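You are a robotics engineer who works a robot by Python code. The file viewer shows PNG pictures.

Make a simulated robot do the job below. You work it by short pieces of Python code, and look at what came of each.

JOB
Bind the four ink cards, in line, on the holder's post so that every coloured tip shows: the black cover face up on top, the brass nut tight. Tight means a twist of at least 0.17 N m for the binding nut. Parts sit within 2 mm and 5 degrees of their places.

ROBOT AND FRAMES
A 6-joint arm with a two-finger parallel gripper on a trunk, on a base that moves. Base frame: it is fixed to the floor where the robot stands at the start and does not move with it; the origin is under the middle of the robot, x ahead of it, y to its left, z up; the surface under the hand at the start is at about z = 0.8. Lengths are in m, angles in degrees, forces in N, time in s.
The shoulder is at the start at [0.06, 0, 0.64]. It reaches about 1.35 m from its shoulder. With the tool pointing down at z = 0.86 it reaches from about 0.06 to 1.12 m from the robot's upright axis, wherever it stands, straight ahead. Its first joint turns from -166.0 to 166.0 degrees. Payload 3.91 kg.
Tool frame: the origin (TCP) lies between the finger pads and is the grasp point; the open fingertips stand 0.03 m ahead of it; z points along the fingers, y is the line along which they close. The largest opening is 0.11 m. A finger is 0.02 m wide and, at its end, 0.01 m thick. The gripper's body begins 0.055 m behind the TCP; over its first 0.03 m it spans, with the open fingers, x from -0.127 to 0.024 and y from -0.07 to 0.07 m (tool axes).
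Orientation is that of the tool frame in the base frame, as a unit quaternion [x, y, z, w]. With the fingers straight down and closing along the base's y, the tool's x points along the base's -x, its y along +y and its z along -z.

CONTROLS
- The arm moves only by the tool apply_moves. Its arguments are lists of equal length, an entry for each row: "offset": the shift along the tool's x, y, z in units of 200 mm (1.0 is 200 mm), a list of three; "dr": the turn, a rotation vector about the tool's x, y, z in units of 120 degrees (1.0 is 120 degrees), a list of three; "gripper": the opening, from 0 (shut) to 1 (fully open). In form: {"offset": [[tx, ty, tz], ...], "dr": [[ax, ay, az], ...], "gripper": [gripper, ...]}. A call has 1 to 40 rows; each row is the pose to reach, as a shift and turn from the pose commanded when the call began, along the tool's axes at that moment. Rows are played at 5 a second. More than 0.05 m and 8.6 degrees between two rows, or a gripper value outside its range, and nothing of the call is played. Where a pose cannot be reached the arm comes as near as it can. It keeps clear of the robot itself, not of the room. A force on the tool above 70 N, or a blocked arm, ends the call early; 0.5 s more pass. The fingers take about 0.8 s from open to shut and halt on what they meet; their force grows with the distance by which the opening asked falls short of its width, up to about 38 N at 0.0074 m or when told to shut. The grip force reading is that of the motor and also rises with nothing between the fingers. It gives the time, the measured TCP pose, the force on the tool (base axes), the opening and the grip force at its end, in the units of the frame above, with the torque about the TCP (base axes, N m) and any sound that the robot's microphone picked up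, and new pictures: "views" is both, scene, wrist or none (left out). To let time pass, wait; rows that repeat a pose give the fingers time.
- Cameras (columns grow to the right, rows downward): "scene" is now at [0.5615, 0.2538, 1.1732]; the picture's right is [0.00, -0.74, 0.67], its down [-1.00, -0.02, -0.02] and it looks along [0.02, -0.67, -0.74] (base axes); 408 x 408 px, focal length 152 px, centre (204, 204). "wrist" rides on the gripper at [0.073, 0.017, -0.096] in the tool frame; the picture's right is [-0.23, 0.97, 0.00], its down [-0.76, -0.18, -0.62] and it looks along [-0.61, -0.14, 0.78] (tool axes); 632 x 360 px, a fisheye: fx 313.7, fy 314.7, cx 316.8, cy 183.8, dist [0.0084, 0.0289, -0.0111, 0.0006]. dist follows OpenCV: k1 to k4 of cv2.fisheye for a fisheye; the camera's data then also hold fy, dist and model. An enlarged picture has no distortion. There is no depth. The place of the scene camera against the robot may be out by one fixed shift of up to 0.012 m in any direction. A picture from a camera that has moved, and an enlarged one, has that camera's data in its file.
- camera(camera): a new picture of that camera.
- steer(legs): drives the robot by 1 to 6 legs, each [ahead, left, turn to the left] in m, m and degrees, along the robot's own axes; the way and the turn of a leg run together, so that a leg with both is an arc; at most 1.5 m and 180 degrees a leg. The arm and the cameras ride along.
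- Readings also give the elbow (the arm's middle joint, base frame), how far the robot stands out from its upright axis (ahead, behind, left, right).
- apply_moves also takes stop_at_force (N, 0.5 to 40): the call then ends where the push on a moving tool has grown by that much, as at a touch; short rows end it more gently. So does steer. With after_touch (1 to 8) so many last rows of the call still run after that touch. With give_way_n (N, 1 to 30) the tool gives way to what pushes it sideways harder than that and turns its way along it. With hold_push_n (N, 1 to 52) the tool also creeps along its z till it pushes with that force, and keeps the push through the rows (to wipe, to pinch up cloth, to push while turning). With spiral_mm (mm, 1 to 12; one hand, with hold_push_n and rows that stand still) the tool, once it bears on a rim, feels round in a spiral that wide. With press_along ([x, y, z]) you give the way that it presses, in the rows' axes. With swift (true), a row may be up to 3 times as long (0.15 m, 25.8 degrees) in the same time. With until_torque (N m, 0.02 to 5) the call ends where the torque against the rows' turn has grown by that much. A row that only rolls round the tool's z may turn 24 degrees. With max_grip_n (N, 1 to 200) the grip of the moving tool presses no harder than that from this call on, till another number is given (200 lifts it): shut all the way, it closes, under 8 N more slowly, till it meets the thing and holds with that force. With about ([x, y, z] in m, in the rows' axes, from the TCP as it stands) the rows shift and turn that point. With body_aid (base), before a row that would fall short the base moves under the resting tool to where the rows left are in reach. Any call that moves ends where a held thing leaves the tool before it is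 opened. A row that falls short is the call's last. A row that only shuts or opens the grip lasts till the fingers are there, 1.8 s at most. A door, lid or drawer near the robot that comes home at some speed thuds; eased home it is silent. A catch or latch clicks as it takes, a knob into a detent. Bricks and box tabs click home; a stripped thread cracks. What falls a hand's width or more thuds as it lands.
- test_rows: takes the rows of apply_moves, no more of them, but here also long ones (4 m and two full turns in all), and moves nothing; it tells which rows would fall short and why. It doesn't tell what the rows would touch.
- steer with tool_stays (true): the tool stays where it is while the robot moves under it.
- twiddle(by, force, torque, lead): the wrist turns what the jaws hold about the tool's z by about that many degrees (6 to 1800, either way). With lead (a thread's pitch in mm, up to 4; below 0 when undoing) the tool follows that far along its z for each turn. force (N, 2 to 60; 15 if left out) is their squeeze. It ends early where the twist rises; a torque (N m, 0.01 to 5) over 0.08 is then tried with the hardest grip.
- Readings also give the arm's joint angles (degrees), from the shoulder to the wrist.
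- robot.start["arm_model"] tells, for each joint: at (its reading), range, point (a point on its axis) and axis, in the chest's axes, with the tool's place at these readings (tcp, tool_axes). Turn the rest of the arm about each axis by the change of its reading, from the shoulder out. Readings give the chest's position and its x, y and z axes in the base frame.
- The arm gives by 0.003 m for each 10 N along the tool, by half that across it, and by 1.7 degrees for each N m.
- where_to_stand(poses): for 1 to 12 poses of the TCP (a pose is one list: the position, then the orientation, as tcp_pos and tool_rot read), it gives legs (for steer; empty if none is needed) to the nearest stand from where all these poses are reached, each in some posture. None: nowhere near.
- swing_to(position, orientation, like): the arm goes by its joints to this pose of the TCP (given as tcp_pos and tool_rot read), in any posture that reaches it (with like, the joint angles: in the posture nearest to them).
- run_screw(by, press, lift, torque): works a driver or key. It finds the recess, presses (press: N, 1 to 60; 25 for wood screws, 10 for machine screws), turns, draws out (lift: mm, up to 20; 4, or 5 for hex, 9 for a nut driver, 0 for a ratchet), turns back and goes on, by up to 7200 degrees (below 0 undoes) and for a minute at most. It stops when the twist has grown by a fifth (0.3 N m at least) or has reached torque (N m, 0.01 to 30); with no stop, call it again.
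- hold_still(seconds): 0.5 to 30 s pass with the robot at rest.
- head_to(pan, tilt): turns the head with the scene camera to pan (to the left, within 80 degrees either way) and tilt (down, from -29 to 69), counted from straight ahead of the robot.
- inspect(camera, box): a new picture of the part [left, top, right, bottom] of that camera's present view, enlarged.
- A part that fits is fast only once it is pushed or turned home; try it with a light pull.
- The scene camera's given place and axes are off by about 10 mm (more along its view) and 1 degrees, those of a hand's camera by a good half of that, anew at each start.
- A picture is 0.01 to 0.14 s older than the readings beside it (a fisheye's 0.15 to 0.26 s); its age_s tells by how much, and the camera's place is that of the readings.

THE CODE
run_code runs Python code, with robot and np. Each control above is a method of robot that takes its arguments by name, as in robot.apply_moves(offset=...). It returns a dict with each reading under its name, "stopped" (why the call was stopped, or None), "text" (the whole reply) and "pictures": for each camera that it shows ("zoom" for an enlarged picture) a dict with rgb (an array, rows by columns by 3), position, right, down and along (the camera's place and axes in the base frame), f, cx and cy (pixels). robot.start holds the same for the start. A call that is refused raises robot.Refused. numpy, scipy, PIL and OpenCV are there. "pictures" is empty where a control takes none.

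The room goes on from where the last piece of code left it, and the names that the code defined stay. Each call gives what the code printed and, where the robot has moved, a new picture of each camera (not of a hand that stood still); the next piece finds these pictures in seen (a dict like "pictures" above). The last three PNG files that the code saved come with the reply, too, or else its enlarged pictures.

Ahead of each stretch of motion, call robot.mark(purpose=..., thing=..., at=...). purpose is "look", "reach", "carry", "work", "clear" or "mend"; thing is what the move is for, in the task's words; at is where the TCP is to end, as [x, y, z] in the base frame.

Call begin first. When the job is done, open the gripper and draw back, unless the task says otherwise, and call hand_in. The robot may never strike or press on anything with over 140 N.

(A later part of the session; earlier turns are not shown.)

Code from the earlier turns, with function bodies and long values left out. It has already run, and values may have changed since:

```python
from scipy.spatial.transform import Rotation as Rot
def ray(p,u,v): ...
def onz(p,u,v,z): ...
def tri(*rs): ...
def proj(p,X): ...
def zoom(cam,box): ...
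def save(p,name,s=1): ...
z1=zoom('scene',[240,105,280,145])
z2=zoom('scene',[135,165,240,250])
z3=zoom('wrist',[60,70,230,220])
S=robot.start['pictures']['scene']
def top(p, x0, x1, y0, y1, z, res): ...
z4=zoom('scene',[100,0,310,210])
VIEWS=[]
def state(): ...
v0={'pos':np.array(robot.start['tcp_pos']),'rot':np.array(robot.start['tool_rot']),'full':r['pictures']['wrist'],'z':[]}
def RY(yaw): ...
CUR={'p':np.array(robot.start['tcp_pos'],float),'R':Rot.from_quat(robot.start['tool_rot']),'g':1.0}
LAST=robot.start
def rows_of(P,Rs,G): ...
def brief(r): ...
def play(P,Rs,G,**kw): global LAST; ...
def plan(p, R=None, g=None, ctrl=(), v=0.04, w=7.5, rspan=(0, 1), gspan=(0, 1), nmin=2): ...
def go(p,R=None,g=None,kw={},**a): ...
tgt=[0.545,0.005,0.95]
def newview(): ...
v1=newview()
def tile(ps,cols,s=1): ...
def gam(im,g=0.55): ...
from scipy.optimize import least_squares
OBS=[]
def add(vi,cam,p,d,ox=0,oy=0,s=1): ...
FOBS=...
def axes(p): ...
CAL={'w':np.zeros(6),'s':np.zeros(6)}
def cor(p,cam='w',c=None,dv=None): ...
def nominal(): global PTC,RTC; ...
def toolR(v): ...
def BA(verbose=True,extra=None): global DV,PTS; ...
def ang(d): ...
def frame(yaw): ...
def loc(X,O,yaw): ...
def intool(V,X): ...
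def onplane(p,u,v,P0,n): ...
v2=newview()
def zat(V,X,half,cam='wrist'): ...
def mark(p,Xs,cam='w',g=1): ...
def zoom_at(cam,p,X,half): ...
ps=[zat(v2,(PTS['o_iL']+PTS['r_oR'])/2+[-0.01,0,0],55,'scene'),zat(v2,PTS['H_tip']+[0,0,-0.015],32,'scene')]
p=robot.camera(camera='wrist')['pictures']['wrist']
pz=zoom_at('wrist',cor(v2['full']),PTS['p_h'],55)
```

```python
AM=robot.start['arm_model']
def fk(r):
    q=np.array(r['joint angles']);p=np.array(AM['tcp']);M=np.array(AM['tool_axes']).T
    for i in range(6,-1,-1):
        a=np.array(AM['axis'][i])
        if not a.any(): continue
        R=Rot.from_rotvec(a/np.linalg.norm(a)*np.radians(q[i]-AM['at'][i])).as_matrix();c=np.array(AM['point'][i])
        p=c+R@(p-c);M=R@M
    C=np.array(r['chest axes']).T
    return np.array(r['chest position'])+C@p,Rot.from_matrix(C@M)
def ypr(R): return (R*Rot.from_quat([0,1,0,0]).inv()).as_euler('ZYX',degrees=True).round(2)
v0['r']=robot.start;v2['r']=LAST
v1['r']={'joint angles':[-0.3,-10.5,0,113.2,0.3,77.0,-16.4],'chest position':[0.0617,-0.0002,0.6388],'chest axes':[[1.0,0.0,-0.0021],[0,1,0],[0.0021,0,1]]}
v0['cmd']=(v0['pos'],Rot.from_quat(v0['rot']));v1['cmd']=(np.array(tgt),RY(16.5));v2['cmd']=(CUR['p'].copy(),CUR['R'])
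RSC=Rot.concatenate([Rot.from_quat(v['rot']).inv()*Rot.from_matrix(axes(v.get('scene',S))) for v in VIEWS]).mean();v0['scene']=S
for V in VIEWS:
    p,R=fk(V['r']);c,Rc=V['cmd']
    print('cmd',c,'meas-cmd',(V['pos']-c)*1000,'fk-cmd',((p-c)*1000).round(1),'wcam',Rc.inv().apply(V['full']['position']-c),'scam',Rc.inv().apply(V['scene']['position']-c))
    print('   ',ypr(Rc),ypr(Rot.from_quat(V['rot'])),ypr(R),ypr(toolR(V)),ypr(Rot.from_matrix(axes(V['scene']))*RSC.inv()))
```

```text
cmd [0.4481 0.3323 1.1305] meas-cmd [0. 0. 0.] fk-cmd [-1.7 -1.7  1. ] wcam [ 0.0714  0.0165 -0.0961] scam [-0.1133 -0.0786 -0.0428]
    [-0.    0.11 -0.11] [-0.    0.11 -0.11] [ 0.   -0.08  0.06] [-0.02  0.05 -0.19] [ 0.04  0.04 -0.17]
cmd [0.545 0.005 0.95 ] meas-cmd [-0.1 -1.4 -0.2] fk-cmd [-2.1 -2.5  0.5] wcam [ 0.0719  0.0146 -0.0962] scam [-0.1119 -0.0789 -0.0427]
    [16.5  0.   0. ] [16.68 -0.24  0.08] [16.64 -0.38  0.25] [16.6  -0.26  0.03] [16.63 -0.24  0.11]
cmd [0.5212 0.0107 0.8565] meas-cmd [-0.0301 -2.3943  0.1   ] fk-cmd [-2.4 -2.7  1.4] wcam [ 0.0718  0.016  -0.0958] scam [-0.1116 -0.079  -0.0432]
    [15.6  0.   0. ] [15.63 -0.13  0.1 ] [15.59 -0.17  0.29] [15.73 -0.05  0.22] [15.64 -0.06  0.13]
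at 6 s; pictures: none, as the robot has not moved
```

```python
def rmean(L): return Rot.concatenate(L).mean()
def fuse():
    global NOM
    for V in VIEWS:
        if 'P' not in V: V['P']=V['pos'].copy();V['R']=Rot.from_quat(V['rot'])
    for it in range(30):
        NOM={}
        for cam,k in (('w','full'),('s','scene')):
            NOM[cam]=(np.mean([V['R'].inv().apply(V[k]['position']-V['P']) for V in VIEWS],0),rmean([V['R'].inv()*Rot.from_matrix(axes(V[k])) for V in VIEWS]))
        F=[fk(V['r']) for V in VIEWS]
        for V,(fp,fR) in zip(VIEWS,F):
            # the arm model's bias is taken from stands nearby
            w=np.array([np.exp(-(np.linalg.norm(U['P']-V['P'])/0.25)**2-((U['R'].inv()*V['R']).magnitude()/0.7)**2) for U in VIEWS]);w/=w.sum()
            bp=sum(k*(U['P']-f[0]) for k,U,f in zip(w,VIEWS,F));bR=Rot.from_rotvec(sum(k*(U['R']*f[1].inv()).as_rotvec() for k,U,f in zip(w,VIEWS,F)))
            V['R']=rmean([Rot.from_quat(V['rot']),Rot.from_matrix(axes(V['full']))*NOM['w'][1].inv(),Rot.from_matrix(axes(V['scene']))*NOM['s'][1].inv(),bR*fR])
            V['P']=np.mean([V['pos'],V['full']['position']-V['R'].apply(NOM['w'][0]),V['scene']['position']-V['R'].apply(NOM['s'][0]),fp+bp,fp+bp],0)
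def tag():
    for i,V in enumerate(VIEWS):
        for p in [V['full'],V['scene']]+V['z']+V.get('sz',[]): p['vi']=i
v0['sz']=[z1,z2,z4];v0['z'].append(z3);tag();fuse();print(NOM['w'][0],NOM['s'][0]);DV={}
def pose(vi,dv=None):
    V=VIEWS[vi];dv=DV.get(vi%len(VIEWS),np.zeros(6)) if dv is None else dv
    return V['P']+dv[3:],Rot.from_rotvec(dv[:3])*V['R']
def camtool(p,cam='w',c=None):
    c=CAL[cam] if c is None else c
    M=NOM[cam][1].as_matrix();pos=NOM[cam][0]+M@c[3:];M=M@Rot.from_rotvec(c[:3]).as_matrix()
    q=dict(p);q.update(position=pos,right=M[:,0],down=M[:,1],along=M[:,2]);return q
def cor(p,cam='w',c=None,dv=None):
    q=camtool(p,cam,c);P,R=pose(p['vi'],dv);M=R.as_matrix()
    q.update(position=P+M@q['position'],right=M@q['right'],down=M@q['down'],along=M@q['along']);return q
def newview():
    v={'pos':np.array(LAST['tcp_pos']),'rot':np.array(LAST['tool_rot']),'w':LAST['gripper_width'],'full':robot.camera(camera='wrist')['pictures']['wrist'],'scene':robot.camera(camera='scene')['pictures']['scene'],'z':[],'sz':[],'r':LAST,'cmd':(CUR['p'].copy(),CUR['R'])}
    VIEWS.append(v);tag();fuse();print('view',len(VIEWS)-1,'fused',v['P'],ypr(v['R']),'fused-cmd',((v['P']-CUR['p'])*1000).round(1));return v
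def zat(V,X,half,cam='wrist'):
    p=zoom_at(cam,cor(V['full']) if cam=='wrist' else cor(V['scene'],'s'),X,half);V['z' if cam=='wrist' else 'sz'].append(p);tag();return p
def BA(verbose=True,extra=None):
    global PTS,DV,ZC
    names=sorted({o[3] for o in OBS});names=[n for n in names if sum(o[3]==n for o in OBS)>1]
    obs=[o for o in OBS if o[3] in names]
    X0=np.array([tri(*[ray(cor(o[2],o[1]),o[4],o[5]) for o in obs if o[3]==n])[0] for n in names])
    vis=sorted({o[0] for o in obs});nv=len(vis);idx={n:i for i,n in enumerate(names)}
    groups={}
    for o in obs: groups.setdefault(id(o[2]),[]).append(o)
    def f(x,det=False):
        c={'w':x[:6],'s':x[6:12]};zc,fa,fb,fy=x[12:16];dv=x[16:16+6*nv].reshape(nv,6);X=x[16+6*nv:].reshape(-1,3);res=[];D=[]
        for g in groups.values():
            vi,cam,p=g[0][:3];q=cor(p,cam,c=c[cam],dv=dv[vis.index(vi)])
            e=(proj(q,X[[idx[o[3]] for o in g]])-np.array([o[4:6] for o in g]))
            sg=np.array([3. if o[3][0] in 'HN' or '_c' in o[3] else 1.3 for o in g])[:,None]*(0.7 if cam=='s' else 1)
            res+=list((e/sg).ravel())
            if det: D+=[(vi,cam,o[3],k.round(1).tolist()) for o,k in zip(g,e) if np.abs(k).max()>2.5]
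        for vi,p,sx,sy,u,v in FOBS:
            e=proj(camtool(p,'w',c['w']),np.array([sx*fa,sy*(VIEWS[vi]['w']/2+fy),fb]))[0]-[u,v];res+=list(e/5);D.append(('f',e.round(1).tolist()))
        res+=[(X[i,2]-zc)/0.0002 for n,i in idx.items() if n[0] in 'bpor' and n[1]=='_']
        res+=list(x[:3]/0.008)+list(x[3:6]/0.005)+list(x[6:9]/0.015)+list(x[9:12]/0.01)+[(fa-0.01)/0.001,(fb-0.03)/0.0005,fy/0.001]
        res+=list((dv[:,:3]/0.0008).ravel())+list((dv[:,3:]/0.00035).ravel())
        if extra: res+=extra({n:X[i] for n,i in idx.items()})
        return D if det else np.array(res)
    s=least_squares(f,np.r_[CAL['w'],CAL['s'],0.812,0.01,0.03,0,np.concatenate([DV.get(v,np.zeros(6)) for v in vis]),X0.ravel()],x_scale=0.001,loss='soft_l1',f_scale=2,max_nfev=25)
    x=s.x;CAL['w']=x[:6];CAL['s']=x[6:12];ZC=x[12];PTS=dict(zip(names,x[16+6*nv:].reshape(-1,3)));DV=dict(zip(vis,x[16:16+6*nv].reshape(nv,6)))
    sd=np.sqrt(np.diag(np.linalg.inv(s.jac.T@s.jac)))
    print('cost',s.cost,len(s.fun),'\nw',x[:6],'+-',sd[:6],'\ns',x[6:12],'+-',sd[6:12],'\nzc,fa,fb,fy',x[12:16],sd[12:16]);print(DV);print(f(x,True))
    if verbose:
        for n in names:
            if n[0] in 'HN' or n.endswith('_h'): print(n,PTS[n])
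BA()
for i,V in enumerate(VIEWS): print((pose(i)[0]-V['cmd'][0])*1000,ypr(pose(i)[1]))
def intool(vi,X): P,R=pose(vi);return R.inv().apply(X-P)
print(intool(2,PTS['p_h']))
```

```text
[ 0.0711  0.0171 -0.0962] [-0.1127 -0.0777 -0.0428]
cost 45.38728856094033 290 
w [ 0.0046 -0.0124 -0.0043  0.0003  0.0019 -0.0007] +- [0.0018 0.0013 0.0016 0.0002 0.0005 0.0012] 
s [ 0.0039 -0.0005 -0.0068 -0.0063  0.0055 -0.0115] +- [0.0014 0.0013 0.0024 0.0008 0.0006 0.001 ] 
zc,fa,fb,fy [0.8136 0.0096 0.03   0.0005] [0.0013 0.0002 0.0005 0.0004]
{0: array([-0.    , -0.0002,  0.0012,  0.0001,  0.0002, -0.0001]), 1: array([-0.0006,  0.0002, -0.0002,  0.0001, -0.    , -0.001 ]), 2: array([ 0.0003,  0.    , -0.0005, -0.0002, -0.0002,  0.0015])}
[(0, 'w', 'H_tip', [-1.8, 3.1]), (0, 'w', 'H_nR', [-0.1, 3.9]), (0, 'w', 'H_fR', [1.3, 4.0]), (1, 'w', 'H_tip', [1.1, 2.7]), (2, 's', 'H_tip', [-2.5, 0.7]), ('f', [-0.2, 2.0]), ('f', [0.3, 3.7]), ('f', [-1.7, -1.7]), ('f', [0.2, -4.8]), ('f', [0.7, 0.7]), ('f', [0.5, -0.7]), ('f', [0.3, 1.1])]
H_fR [ 0.7168 -0.4993  0.8134]
H_nR [ 0.6744 -0.5087  0.8142]
H_tip [ 0.6537 -0.362   0.835 ]
N_top [ 0.9678 -0.407   0.8119]
b_h [0.4915 0.0745 0.8135]
k_h [ 0.5237 -0.0622  0.8134]
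o_h [ 0.5483 -0.1279  0.8136]
p_h [0.5103 0.0071 0.8136]
r_h [ 0.5676 -0.1958  0.8134]
[ 0.2514 -0.32   -0.1066] [ 0.07  0.05 -0.16]
[ 0.0273 -1.6941 -1.2368] [16.63 -0.23  0.05]
[-0.5133 -1.858   1.6735] [15.63 -0.08  0.16]
[0.0106 0.001  0.0446]
at 6 s; pictures: none, as the robot has not moved
```

```python
def BA2(fs=True,sep=True,sd_t=0.00035):
    names=sorted({o[3] for o in OBS});names=[n for n in names if sum(o[3]==n for o in OBS)>1]
    obs=[o for o in OBS if o[3] in names];X0=np.array([PTS[n] for n in names])
    key=(lambda o:(o[0],o[1])) if sep else (lambda o:o[0])
    vis=sorted({key(o) for o in obs});nv=len(vis);idx={n:i for i,n in enumerate(names)}
    groups={}
    for o in obs: groups.setdefault(id(o[2]),[]).append(o)
    def pj(q,X,k,cam):
        X=np.atleast_2d(X)-q['position'];c=np.stack([X@q['right'],X@q['down'],X@q['along']],1)
        r=np.hypot(c[:,0],c[:,1]);th=np.arctan2(r,c[:,2])
        t=np.tan(th*(1+k)) if cam=='w' else np.tan(th)*(1+k)
        return np.stack([q['f']*c[:,0]/r*t+q['cx'],q['f']*c[:,1]/r*t+q['cy']],1)
    def f(x):
        c={'w':x[:6],'s':x[6:12]};zc,fa,fb,fy=x[12:16];k={'w':x[16],'s':x[17]};dv=x[18:18+6*nv].reshape(nv,6);X=x[18+6*nv:].reshape(-1,3);res=[]
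        for g in groups.values():
            vi,cam,p=g[0][:3];q=cor(p,cam,c=c[cam],dv=dv[vis.index(key(g[0]))])
            e=(pj(q,X[[idx[o[3]] for o in g]],k[cam],cam)-np.array([o[4:6] for o in g]))
            sg=np.array([3. if o[3][0] in 'HN' or '_c' in o[3] else 1.3 for o in g])[:,None]*(0.7 if cam=='s' else 1)
            res+=list((e/sg).ravel())
        for vi,p,sx,sy,u,v in FOBS:
            e=pj(camtool(p,'w',c['w']),np.array([sx*fa,sy*(VIEWS[vi]['w']/2+fy),fb]),k['w'],'w')[0]-[u,v];res+=list(e/5)
        res+=[(X[i,2]-zc)/0.0002 for n,i in idx.items() if n[0] in 'bpor' and n[1]=='_']
        res+=list(x[:3]/0.008)+list(x[3:6]/0.005)+list(x[6:9]/0.015)+list(x[9:12]/0.01)+[(fa-0.01)/0.001,(fb-0.03)/0.0005,fy/0.001]+list(x[16:18]/(0.02 if fs else 1e-5))
        res+=list((dv[:,:3]/0.0008).ravel())+list((dv[:,3:]/sd_t).ravel())
        return np.array(res)
    s=least_squares(f,np.r_[CAL['w'],CAL['s'],0.812,0.01,0.03,0,0,0,np.zeros(6*nv),X0.ravel()],x_scale=0.001,loss='soft_l1',f_scale=2,max_nfev=25);x=s.x
    print(fs,sep,'cost',s.cost,x[:6],x[6:12],x[12:18]);print(dict(zip(vis,(x[18:18+6*nv].reshape(nv,6)*1000).round(1).tolist())))
    P=dict(zip(names,x[18+6*nv:].reshape(-1,3)));print(P['p_h'],P['H_tip'],P['H_nR'],P['H_fR'],np.linalg.norm(P['r_iL']-P['r_iR']))
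BA2(True,False);BA2(False,True);BA2(True,True)
```

```text
True False cost 44.61476418209112 [ 0.0043 -0.0134 -0.0043  0.0005  0.0019 -0.0009] [ 0.0043 -0.0005 -0.0065 -0.0063  0.0056 -0.0109] [ 0.8136  0.0096  0.03    0.0005  0.0016 -0.002 ]
{0: [-0.0, -0.2, 1.1, 0.1, 0.2, -0.1], 1: [-0.5, 0.2, -0.1, 0.1, -0.0, -0.9], 2: [0.2, 0.0, -0.6, -0.1, -0.2, 1.5]}
[0.5103 0.0071 0.8137] [ 0.6537 -0.3616  0.8351] [ 0.6743 -0.5077  0.8147] [ 0.7166 -0.4984  0.8138] 0.042022611766083684
False True cost 28.63547810186822 [ 0.0037 -0.0122 -0.0032  0.0003  0.0018 -0.0005] [ 0.0063 -0.006  -0.0035 -0.0047  0.0059 -0.0123] [0.8132 0.0096 0.03   0.0004 0.     0.    ]
{(0, 's'): [-0.5, 0.1, 0.2, -0.0, -0.2, 0.2], (0, 'w'): [0.1, -0.2, 0.9, 0.1, 0.4, -0.0], (1, 's'): [0.4, 0.1, 0.0, 0.0, 0.3, -0.2], (1, 'w'): [-0.0, 0.2, -0.1, 0.2, -0.3, -1.3], (2, 's'): [0.1, 0.0, -0.2, -0.1, -0.0, 0.0], (2, 'w'): [-0.3, 0.0, -0.6, -0.2, -0.1, 1.3]}
[0.5105 0.0072 0.8132] [ 0.6538 -0.3631  0.8334] [ 0.6747 -0.513   0.811 ] [ 0.7175 -0.5039  0.8102] 0.042059962892106104
True True cost 28.542094296448777 [ 0.0039 -0.0126 -0.0033  0.0004  0.0018 -0.0006] [ 0.0064 -0.0057 -0.0034 -0.0048  0.006  -0.0127] [0.8133 0.0096 0.03   0.0004 0.0008 0.0019]
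{(0, 's'): [-0.6, 0.1, 0.2, -0.0, -0.2, 0.2], (0, 'w'): [0.1, -0.2, 0.8, 0.1, 0.3, -0.0], (1, 's'): [0.4, 0.1, 0.0, 0.0, 0.3, -0.2], (1, 'w'): [0.0, 0.2, -0.1, 0.1, -0.2, -1.3], (2, 's'): [0.1, 0.0, -0.2, -0.0, -0.1, 0.0], (2, 'w'): [-0.3, -0.0, -0.6, -0.2, -0.1, 1.3]}
[0.5105 0.0072 0.8132] [ 0.6537 -0.3629  0.8334] [ 0.6747 -0.5129  0.8108] [ 0.7175 -0.5038  0.81  ] 0.042033868432286764
at 6 s; pictures: none, as the robot has not moved
```

```python
def settle(s=0.5):
    global LAST
    LAST=robot.hold_still(seconds=s);brief(LAST)
settle();v3=newview()
ps=[zat(v3,(PTS['r_h']+PTS['o_h'])/2,52),zat(v3,PTS['b_h'],50),zat(v3,PTS['k_h'],48),zat(v3,PTS['p_h'],55)]
save(tile([mark(p,list(PTS.values()),g=0.8) for p in ps],2),'a.png')
```

```text
t 6.6 pos [0.521, 0.0079, 0.8565] ypr [15.63 -0.24  0.08] F [-1.0, 0.3, -0.2] T [-0.01, -0.01, 0.03] w 0.0552 ff 0.0 stop None
view 3 fused [0.5209 0.0085 0.8566] [15.65 -0.17  0.12] fused-cmd [-0.3 -2.2  0.1]
at 7 s; pictures: scene, wrist, a.png
```

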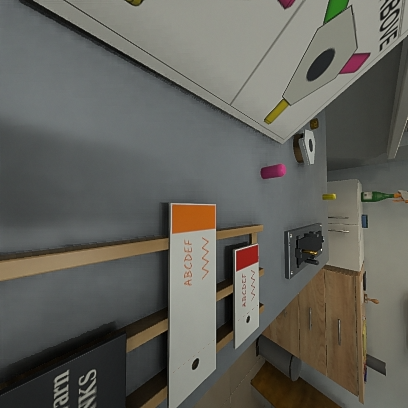

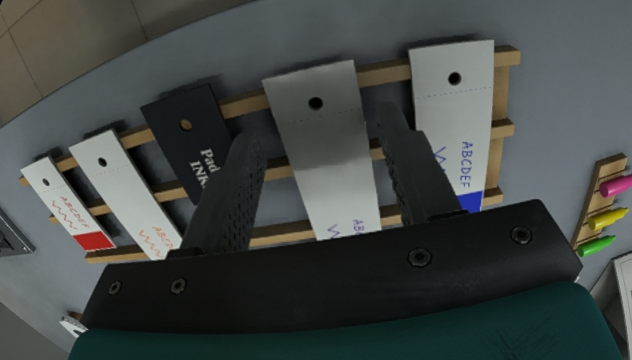

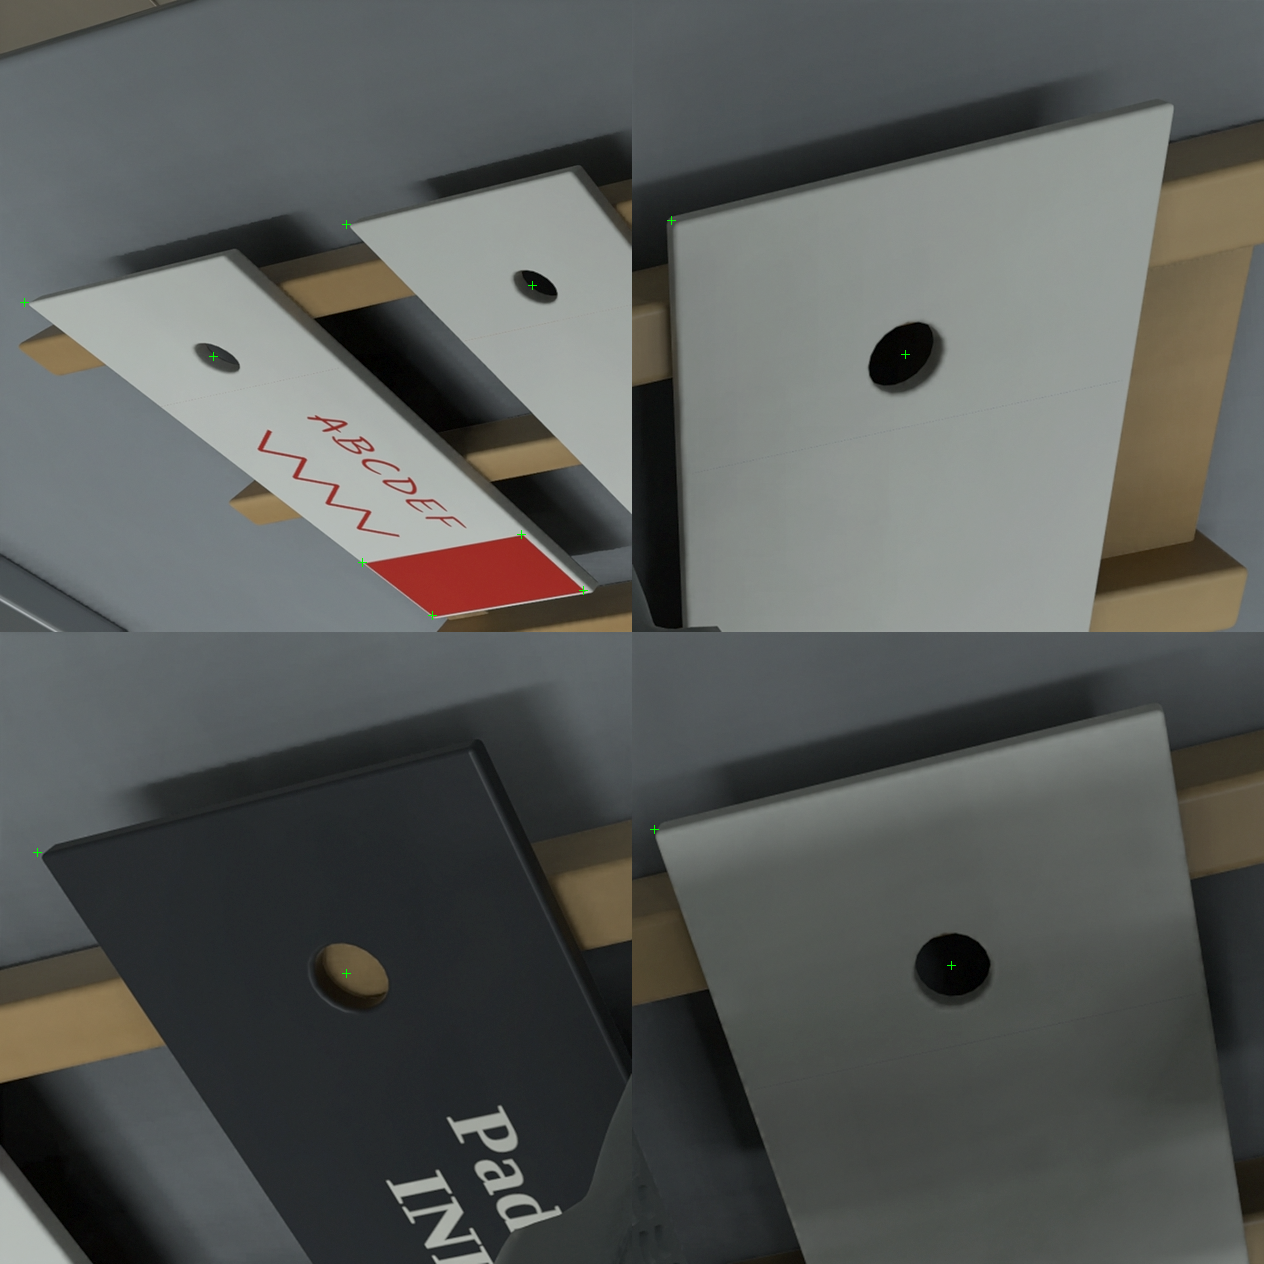

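```python
add(3,'w',v3['z'][0],dict(r_h=(217,358),o_h=(535.5,286.5),r_cR=(27,303),o_cR=(348,226),r_iL=(522,535),r_iR=(364,563),r_oL=(585,591),r_oR=(436,617)))
add(3,'w',v3['z'][1],dict(b_h=(906.5,358),b_cR=(672,224)),632)
add(3,'w',v3['z'][2],dict(k_h=(349,977),k_cR=(41,856)),0,632)
add(3,'w',v3['z'][3],dict(p_h=(953.5,969.5),p_cR=(656,832)),632,632)
STALE={1,2}
def BA(verbose=True,extra=None):
    global PTS,DV,ZC
    names=sorted({o[3] for o in OBS});names=[n for n in names if sum(o[3]==n for o in OBS)>1]
    obs=[o for o in OBS if o[3] in names]
    X0=np.array([tri(*[ray(cor(o[2],o[1]),o[4],o[5]) for o in obs if o[3]==n])[0] for n in names])
    key=lambda o:o[0]+(100 if o[1]=='w' and o[0] in STALE else 0)
    vis=sorted({key(o) for o in obs});nv=len(vis);idx={n:i for i,n in enumerate(names)}
    loose=np.array([6. if v>=100 else 1 for v in vis])[:,None]
    groups={}
    for o in obs: groups.setdefault(id(o[2]),[]).append(o)
    def f(x,det=False):
        c={'w':x[:6],'s':x[6:12]};zc,fa,fb,fy=x[12:16];dv=x[16:16+6*nv].reshape(nv,6);X=x[16+6*nv:].reshape(-1,3);res=[];D=[]
        for g in groups.values():
            vi,cam,p=g[0][:3];q=cor(p,cam,c=c[cam],dv=dv[vis.index(key(g[0]))])
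            e=(proj(q,X[[idx[o[3]] for o in g]])-np.array([o[4:6] for o in g]))
            sg=np.array([3. if o[3][0] in 'HN' or '_c' in o[3] else 1.3 for o in g])[:,None]*(0.7 if cam=='s' else 1)
            res+=list((e/sg).ravel())
            if det: D+=[(vi,cam,o[3],k.round(1).tolist()) for o,k in zip(g,e) if np.abs(k).max()>3]
        for vi,p,sx,sy,u,v in FOBS:
            e=proj(camtool(p,'w',c['w']),np.array([sx*fa,sy*(VIEWS[vi]['w']/2+fy),fb]))[0]-[u,v];res+=list(e/5)
        res+=[(X[i,2]-zc)/0.0002 for n,i in idx.items() if n[0] in 'bpor' and n[1]=='_']
        res+=list(x[:3]/0.008)+list(x[3:6]/0.005)+list(x[6:9]/0.015)+list(x[9:12]/0.01)+[(fa-0.01)/0.001,(fb-0.03)/0.0005,fy/0.001]
        res+=list((dv[:,:3]/0.0008/loose**.4).ravel())+list((dv[:,3:]/0.00035/loose).ravel())
        if extra: res+=extra({n:X[i] for n,i in idx.items()})
        return D if det else np.array(res)
    s=least_squares(f,np.r_[CAL['w'],CAL['s'],0.8135,0.0096,0.03,0,np.concatenate([DV.get(v,np.zeros(6)) for v in vis]),X0.ravel()],x_scale=0.001,loss='soft_l1',f_scale=2,max_nfev=25)
    x=s.x;CAL['w']=x[:6];CAL['s']=x[6:12];ZC=x[12];PTS=dict(zip(names,x[16+6*nv:].reshape(-1,3)));DV=dict(zip(vis,x[16:16+6*nv].reshape(nv,6)))
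    sd=np.sqrt(np.diag(np.linalg.inv(s.jac.T@s.jac)))
    print('cost',s.cost,len(s.fun),'\nw',x[:6],'+-',sd[:6],'\ns',x[6:12],'+-',sd[6:12],'\nzc,fa,fb,fy',x[12:16],sd[12:16]);print({k:(v*1000).round(1).tolist() for k,v in DV.items()});print(f(x,True))
    if verbose:
        for n in names:
            if n[0] in 'HN' or n.endswith('_h'): print(n,PTS[n])
BA();print(intool(3,PTS['p_h']))
q=cor(v3['z'][3]);u,l=frame(15.6)
a=onz(q,900-632,773-632,ZC);b=onplane(q,898-632,764-632,a,u);print('edge',loc(a,PTS['p_h'],15.6),b-a)
a=onz(q,955-632,1006-632,ZC);b=onplane(q,953-632,995.5-632,a,u);print('hole wall',loc(a,PTS['p_h'],15.6),b-a)
for a,b in [(915,965),(991,965),(1163,712),(656,832),(1247,1260),(808,1260)]: print(loc(onz(q,a-632,b-632,ZC),PTS['p_h'],15.6))
for a,b in [(1230,797),(1230,873),(660,917),(660,1000)]: print('rail',loc(onz(q,a-632,b-632,ZC-0.0025),PTS['p_h'],15.6))
```

```text
cost 20.90838893645558 336 
w [ 0.0032 -0.0114 -0.0031 -0.0003  0.0018 -0.0003] +- [0.0018 0.0014 0.0017 0.0002 0.0005 0.0012] 
s [ 0.0055 -0.0056 -0.0039 -0.0044  0.0053 -0.0116] +- [0.0015 0.0015 0.0026 0.0009 0.0008 0.0011] 
zc,fa,fb,fy [0.8132 0.0096 0.03   0.0004] [0.0012 0.0002 0.0005 0.0004]
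{0: [-0.5, -0.2, 0.8, 0.1, -0.0, 0.2], 1: [0.5, 0.1, 0.1, 0.0, 0.4, -0.2], 2: [0.1, -0.0, -0.2, -0.1, -0.0, 0.1], 3: [-0.1, 0.1, -0.2, -0.1, -0.3, -0.0], 101: [-0.6, 0.5, -0.5, 0.6, -0.6, -1.1], 102: [-0.1, 0.1, -0.7, 0.1, -0.3, 1.8]}
[]
H_fR [ 0.7177 -0.5032  0.8105]
H_nR [ 0.6749 -0.5122  0.8114]
H_tip [ 0.6541 -0.3629  0.8336]
N_top [ 0.9663 -0.4047  0.8131]
b_h [0.4922 0.0741 0.8132]
k_h [ 0.5244 -0.0627  0.8129]
o_h [ 0.5489 -0.1282  0.8132]
p_h [0.511  0.0067 0.8132]
r_h [ 0.5679 -0.1958  0.8131]
[0.01   0.001  0.0434]
edge [-17.9  -0.3 813.2] [ 0.0001 -0.0003 -0.0025]
hole wall [  3.5  -0.7 813.2] [ 0.0001 -0.0002 -0.0023]
[ -1.2  -3.2 813.2]
[  0.4   3.4 813.2]
[-17.7  21.8 813.2]
[-17.9 -21.8 813.2]
[ 37.2  21.8 813.2]
[ 27.  -21.7 813.2]
rail [ -8.7  26.4 810.7]
rail [ -2.1  25.6 810.7]
rail [ -9.8 -24.8 810.7]
rail [ -2.2 -27.5 810.7]
at 7 s; pictures: none, as the robot has not moved
```

```python
HOLD=np.array([0.011,0,0.0255])
d=pose(3)[1].apply(intool(3,PTS['p_h'])-HOLD);print(d)
T=CUR['p']+d
robot.mark(purpose='reach',thing='purple ink card',at=(pose(3)[0]+d).tolist())
r=go(T,v=0.006,kw=dict(stop_at_force=5))
if not r['stopped']:
    r=play([CUR['p']],[CUR['R']],[0],max_grip_n=15)
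    v4=newview();p=zat(v4,PTS['p_h']+0.008*u,85);save(mark(p,list(PTS.values()),g=0.7),'a.png',1.5)
```

```text
[ 0.0007  0.0013 -0.0179]
t 8.3 pos [0.5222, 0.0106, 0.8388] ypr [15.63 -0.24  0.08] F [0.7, -0.4, 0.5] T [0.01, 0.04, -0.02] w 0.0552 ff 0.1 stop None
t 9.6 pos [0.5223, 0.0107, 0.8387] ypr [15.63 -0.14  0.21] F [-0.4, -0.1, -0.2] T [0.03, -0.02, 0.0] w 0.0436 ff 14.8 stop None
view 4 fused [0.5222 0.0107 0.8388] [15.65 -0.09  0.16] fused-cmd [ 0.2 -1.3  0.1]
at 10 s; pictures: scene, wrist, a.png
```

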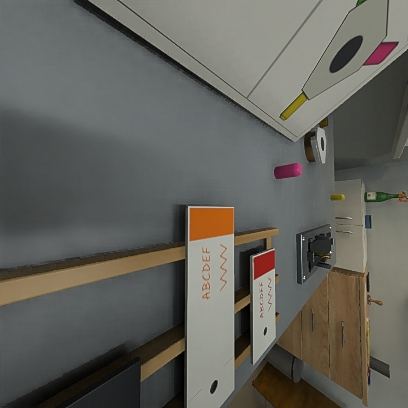

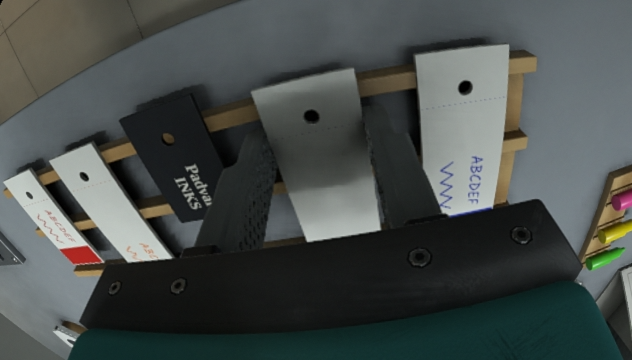

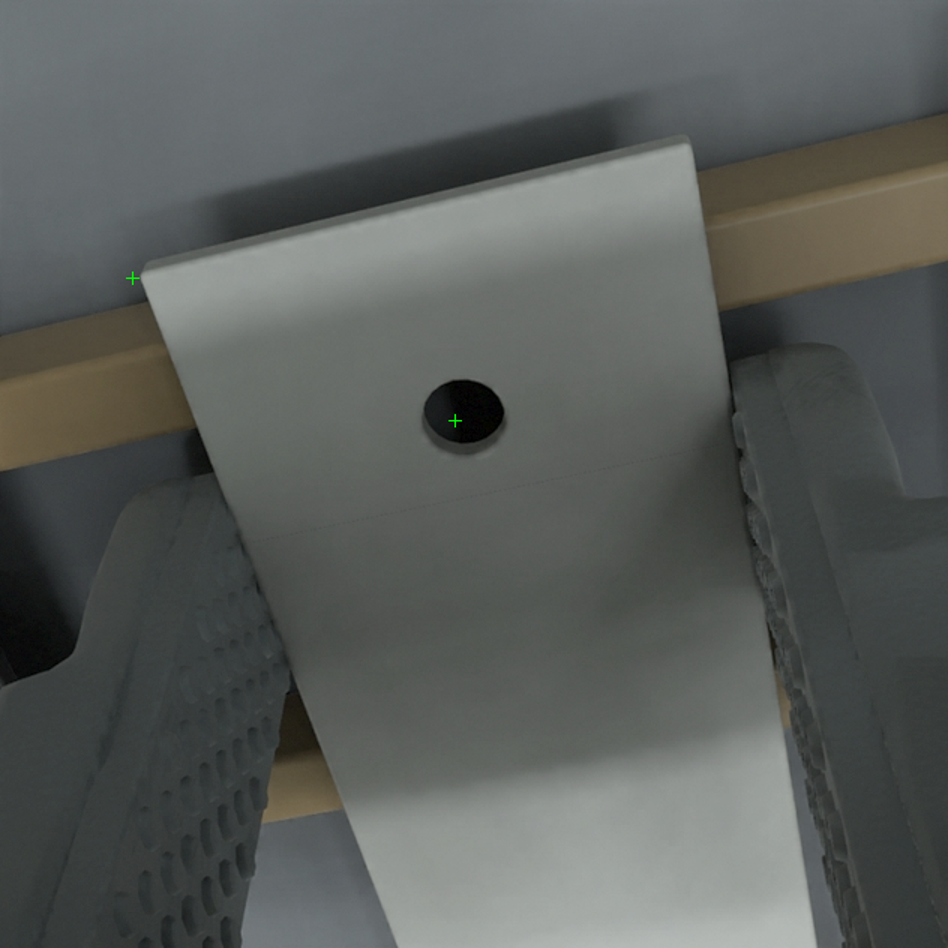

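```python
def tool_pt(p,a,b,z,cam='w'):
    o,d=ray(camtool(p,cam),a,b);return o+d*(z-o[2])/d[2]
print('hole',tool_pt(v4['z'][0],464/1.5,417/1.5,0.0255))
HY=-74.4;uh,lh=frame(HY)
T=PTS['H_tip']+0.011*uh;T[2]=0.935
c0=CUR['p'].copy()
pl=plan(T,RY(HY),ctrl=[c0+[0,0,0.08],c0+[0,0,0.16],T+[-0.03,0.09,0.03]],rspan=(0.12,0.97),v=0.04)
print(len(pl[0]),np.array(pl[0])[:4],robot.test_rows(**rows_of(*pl))['text'])
robot.mark(purpose='carry',thing='purple ink card',at=[T[0],T[1],0.839])
r=play(*pl);settle();v5=newview()
ps=[zat(v5,PTS['H_tip'],50),zat(v5,PTS['H_tip'],110)]
v5['z'].append(zoom('wrist',[235,55,395,215]));tag()
save(mark(ps[0],list(PTS.values()),g=0.7),'a.png',1.5);save(mark(ps[1],list(PTS.values()),g=0.7),'b.png',1.5)
```

```text
hole [ 0.012  -0.0001  0.0255]
19 [[ 0.522   0.0119  0.8501]
 [ 0.5222  0.0113  0.8662]
 [ 0.5233  0.0082  0.8862]
 [ 0.5264 -0.0006  0.9081]] every row is in reach
t 14.3 pos [0.6571, -0.3764, 0.9349] ypr [-74.56   0.14   0.18] F [-0.4, -0.3, 0.0] T [-0.01, 0.0, 0.01] w 0.0436 ff 14.9 stop None
t 14.8 pos [0.6571, -0.3763, 0.9349] ypr [-74.47   0.14   0.18] F [-0.5, -0.1, -0.3] T [0.01, -0.01, -0.02] w 0.0436 ff 14.5 stop None
view 5 fused [ 0.6565 -0.3753  0.9351] [-74.46   0.06   0.07] fused-cmd [-0.6 -1.8  0.1]
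at 15 s; pictures: scene, wrist, a.png, b.png
```

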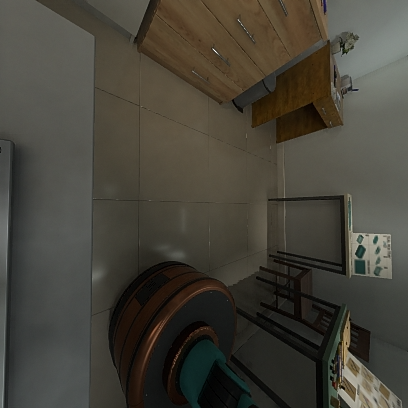

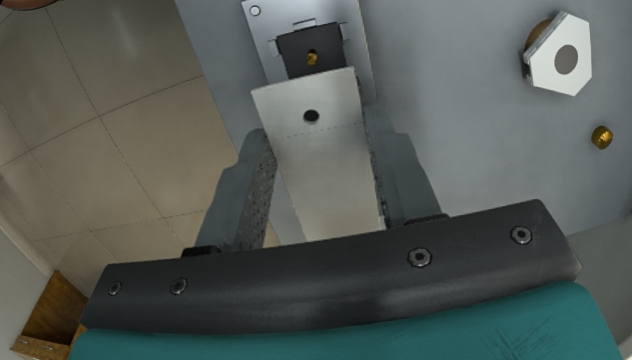

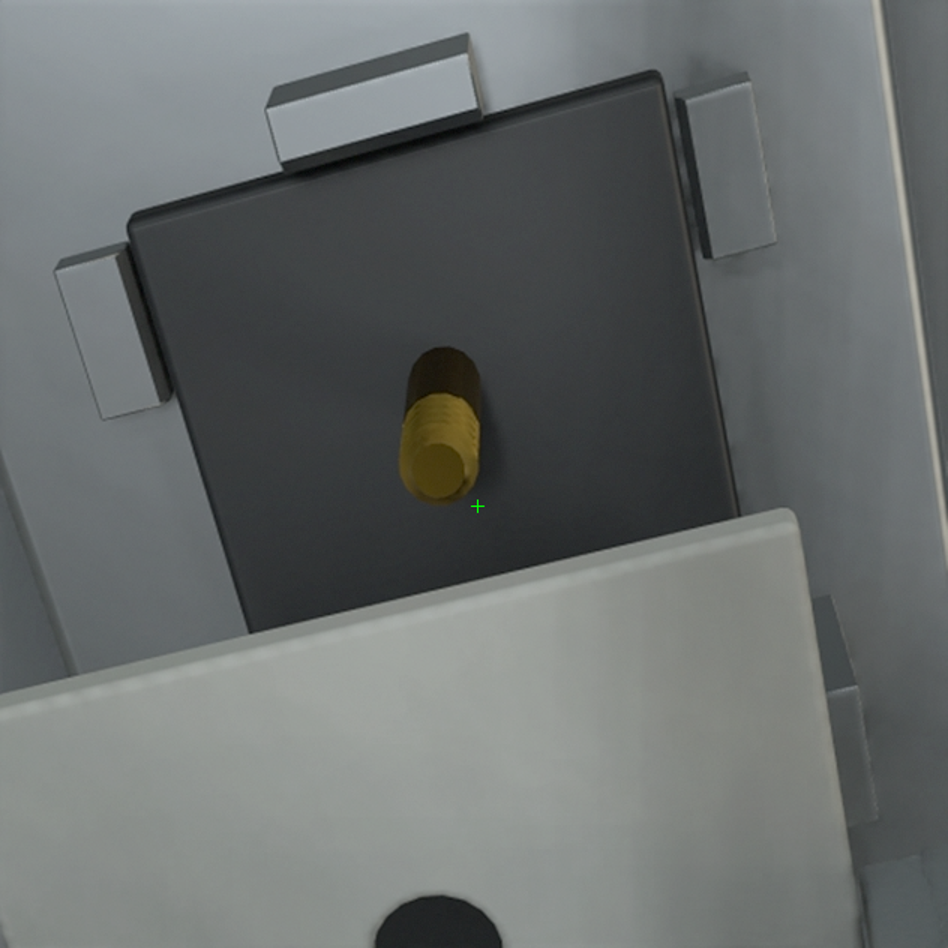

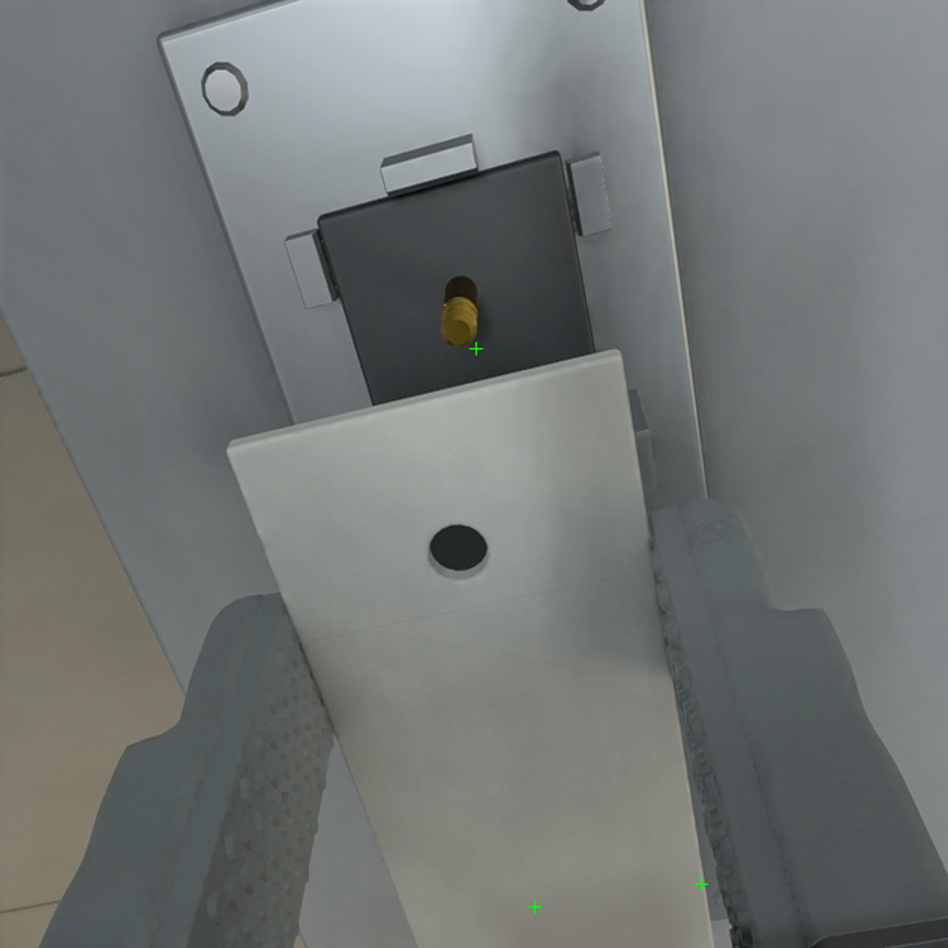

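```python
v5['z'].append(zoom('wrist',[520,10,610,100]));v5['z'].append(zoom('wrist',[577,112,627,162]));tag()
save(tile([mark(v5['z'][3],list(PTS.values())),mark(v5['z'][4],list(PTS.values()),g=0.7)],2),'a.png')
save(gam(v5['z'][2],0.9),'b.png',1.5)
```

```text
at 15 s; pictures: a.png, b.png
```

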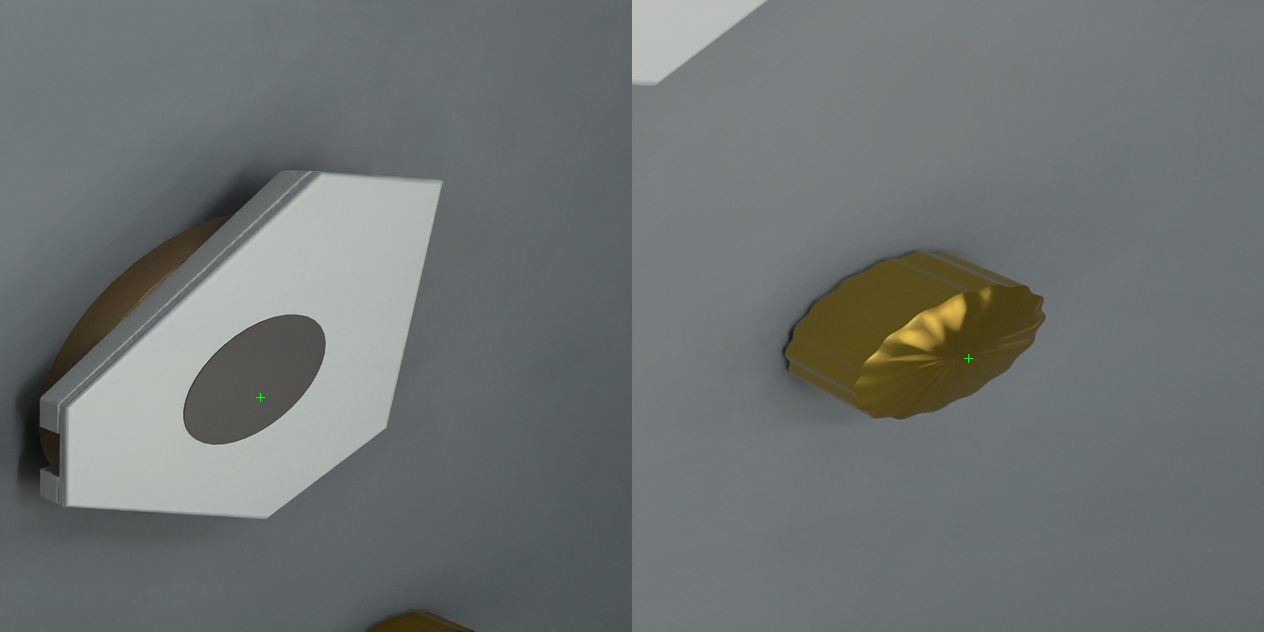

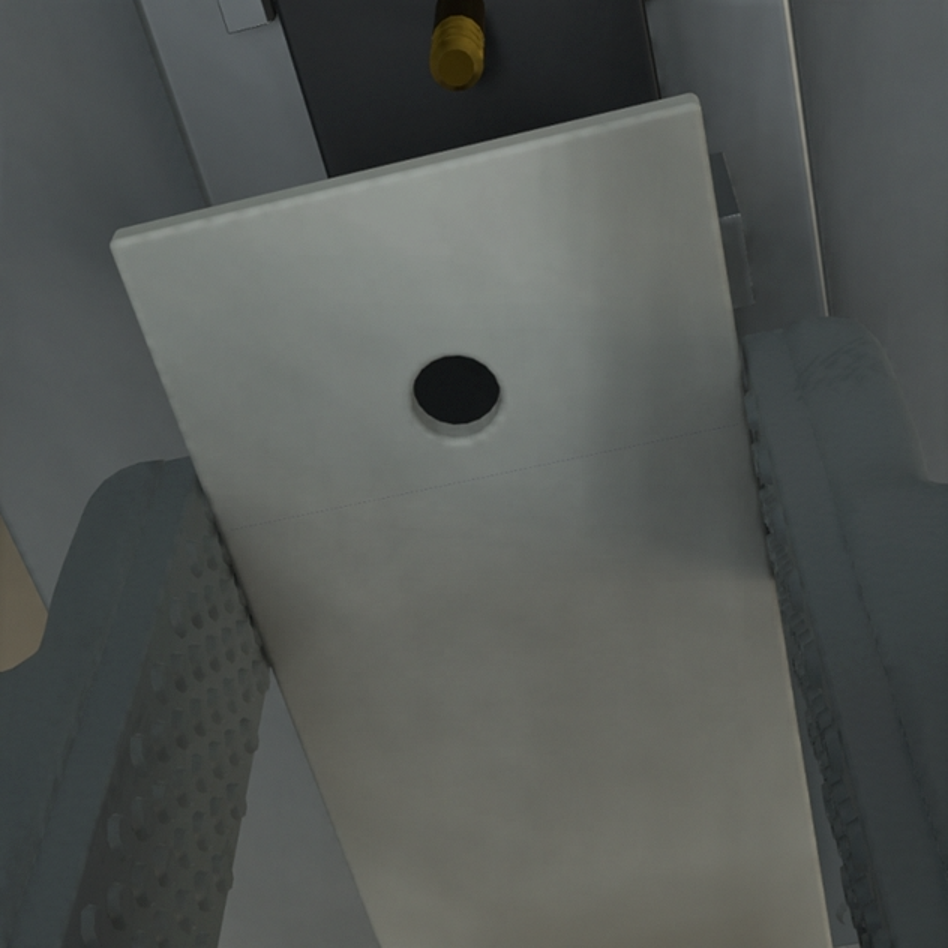

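```python
add(5,'w',v5['z'][0],dict(H_tip=(438,469),H_eN=(266,108),H_eF=(470,53),H_clF=(751,83),H_gF=(858,685)),s=1.5)
add(1,'w',v1['z'][5],dict(H_eN=(414,484),H_eF=(501,557),H_clF=(594,634),H_gF=(328,731)),s=1.5)
add(1,'s',v1['sz'][0],dict(H_eN=(270,507),H_eF=(270,403),H_clF=(269,260),H_gF=(500,244)),s=2)
add(2,'s',v2['sz'][1],dict(H_eN=(1143,490),H_eF=(1141,371),H_clF=(1117,209),H_gF=(1352,191)),816,s=2)
add(5,'w',v5['z'][3],dict(L_c=(255.5,380)))
add(5,'w',v5['z'][4],dict(N_top=(955,355)),632)
BA()
print([ (n,PTS[n]) for n in ('L_c',)])
hole=tool_pt(v5['z'][2],457/1.5,395.5/1.5,0.0255);print('hole',hole,'post',intool(5,PTS['H_tip']))
for a,b in [(110,244),(700,103),(383,946),(831,946)]: print(tool_pt(v5['z'][2],a/1.5,b/1.5,0.0255))
for a,b in [(140,274),(692,143),(398,946),(815,946)]: print(tool_pt(v4['z'][0],a/1.5,b/1.5,0.0255))
q=cor(v5['z'][0])
for z in (0.810,0.8115):
  for a,b in [(128,226),(664,77),(248,630),(738,510),(445,383)]: print(loc(onz(q,a/1.5,b/1.5,z),PTS['H_tip'],HY))
for a,b in [(776,242),(104,419)]: print('clip end',loc(onz(q,a/1.5,b/1.5,0.811),PTS['H_tip'],HY))
print(loc(PTS['H_gF'],PTS['H_tip'],HY),loc(PTS['H_eN'],PTS['H_tip'],HY),loc(PTS['H_eF'],PTS['H_tip'],HY),loc(PTS['H_nR'],PTS['H_tip'],HY),loc(PTS['H_fR'],PTS['H_tip'],HY))
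```

```text
cost 26.321214968579834 380 
w [ 0.0025 -0.0124 -0.0001  0.0001  0.0023 -0.0003] +- [0.0017 0.0011 0.0013 0.0002 0.0004 0.001 ] 
s [ 0.0045 -0.0058  0.0007 -0.0044  0.0065 -0.0122] +- [0.0015 0.0014 0.002  0.0007 0.0006 0.0009] 
zc,fa,fb,fy [0.814  0.0096 0.03   0.0005] [0.001  0.0001 0.0005 0.0003]
{0: [-0.2, -0.2, 1.0, 0.4, -0.2, 0.1], 1: [0.6, 0.2, -0.2, -0.2, 0.3, -0.2], 2: [-0.2, -0.0, -0.3, -0.1, 0.1, 0.1], 3: [-0.2, 0.1, -0.1, -0.4, 0.0, -0.0], 5: [-0.1, -0.1, -0.1, 0.3, -0.2, 0.0], 101: [-0.5, 0.3, -0.4, 0.1, -0.4, -1.3], 102: [-0.2, 0.1, -0.6, -0.2, -0.1, 1.8]}
[]
H_clF [ 0.6752 -0.338   0.8111]
H_eF [ 0.6535 -0.336   0.8161]
H_eN [ 0.638  -0.3403  0.8161]
H_fR [ 0.7147 -0.5009  0.8115]
H_gF [ 0.6865 -0.378   0.8293]
H_nR [ 0.6721 -0.5099  0.8122]
H_tip [ 0.6519 -0.3609  0.8345]
N_top [ 0.9641 -0.4059  0.8141]
b_h [0.4919 0.0746 0.8139]
k_h [ 0.5236 -0.062   0.8136]
o_h [ 0.5479 -0.1274  0.8139]
p_h [0.5105 0.0072 0.8139]
r_h [ 0.5667 -0.1948  0.8139]
[('L_c', array([ 0.8557, -0.3349,  0.8224]))]
hole [ 0.012  -0.0001  0.0255] post [ 0.0153 -0.001   0.1006]
[ 0.0297 -0.022   0.0255]
[0.0297 0.022  0.0255]
[-0.0444 -0.0219  0.0255]
[-0.0545  0.0216  0.0255]
[ 0.0298 -0.0221  0.0255]
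[0.0297 0.0221 0.0255]
[-0.0469 -0.0223  0.0255]
[-0.0571  0.0215  0.0255]
[-17.3 -21.7 810. ]
[-17.6  22.1 810. ]
[ 16.1 -21.8 810. ]
[ 16.   21.9 810. ]
[  0.2   0.1 810. ]
[-17.5 -21.5 811.5]
[-17.8  22.1 811.5]
[ 15.6 -21.5 811.5]
[ 15.5  21.9 811.5]
[ -0.2   0.2 811.5]
clip end [ -4.2  28.5 811. ]
clip end [ -4.  -28.2 811. ]
[ 25.8  28.8 829.3] [-23.6  -7.8 816.1] [-23.5   8.2 816.1] [149.  -20.6 812.2] [151.7  22.8 811.5]
at 15 s; pictures: none, as the robot has not moved
```

```python
d=pose(5)[1].apply(intool(5,PTS['H_tip'])-[hole[0],hole[1],0.0305]);print(d)
T=CUR['p']+d
r=go(T,ctrl=[T+[0,0,0.05]],v=0.022);settle();v6=newview()
v6['z'].append(zoom('wrist',[281,86,341,146]));v6['z'].append(zoom('wrist',[220,10,400,190]));tag()
save(mark(v6['z'][0],list(PTS.values()),g=0.7),'a.png',1.5);save(mark(v6['z'][1],list(PTS.values()),g=0.7),'b.png',1.5)
print(intool(6,PTS['H_tip']))
```

```text
[-0.0018  0.003  -0.0701]
t 16.3 pos [0.6551, -0.371, 0.864] ypr [-74.47   0.14   0.18] F [0.0, 0.1, 0.1] T [0.02, -0.01, 0.03] w 0.0436 ff 14.9 stop None
t 16.8 pos [0.6547, -0.3712, 0.8637] ypr [-74.47   0.14   0.18] F [0.1, 0.4, 0.0] T [-0.03, -0.01, -0.02] w 0.0436 ff 14.8 stop None
view 6 fused [ 0.655  -0.3714  0.8644] [-74.48   0.04   0.1 ] fused-cmd [-0.4 -0.9 -0.5]
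[ 0.0109 -0.0002  0.0298]
at 17 s; pictures: scene, wrist, a.png, b.png
```

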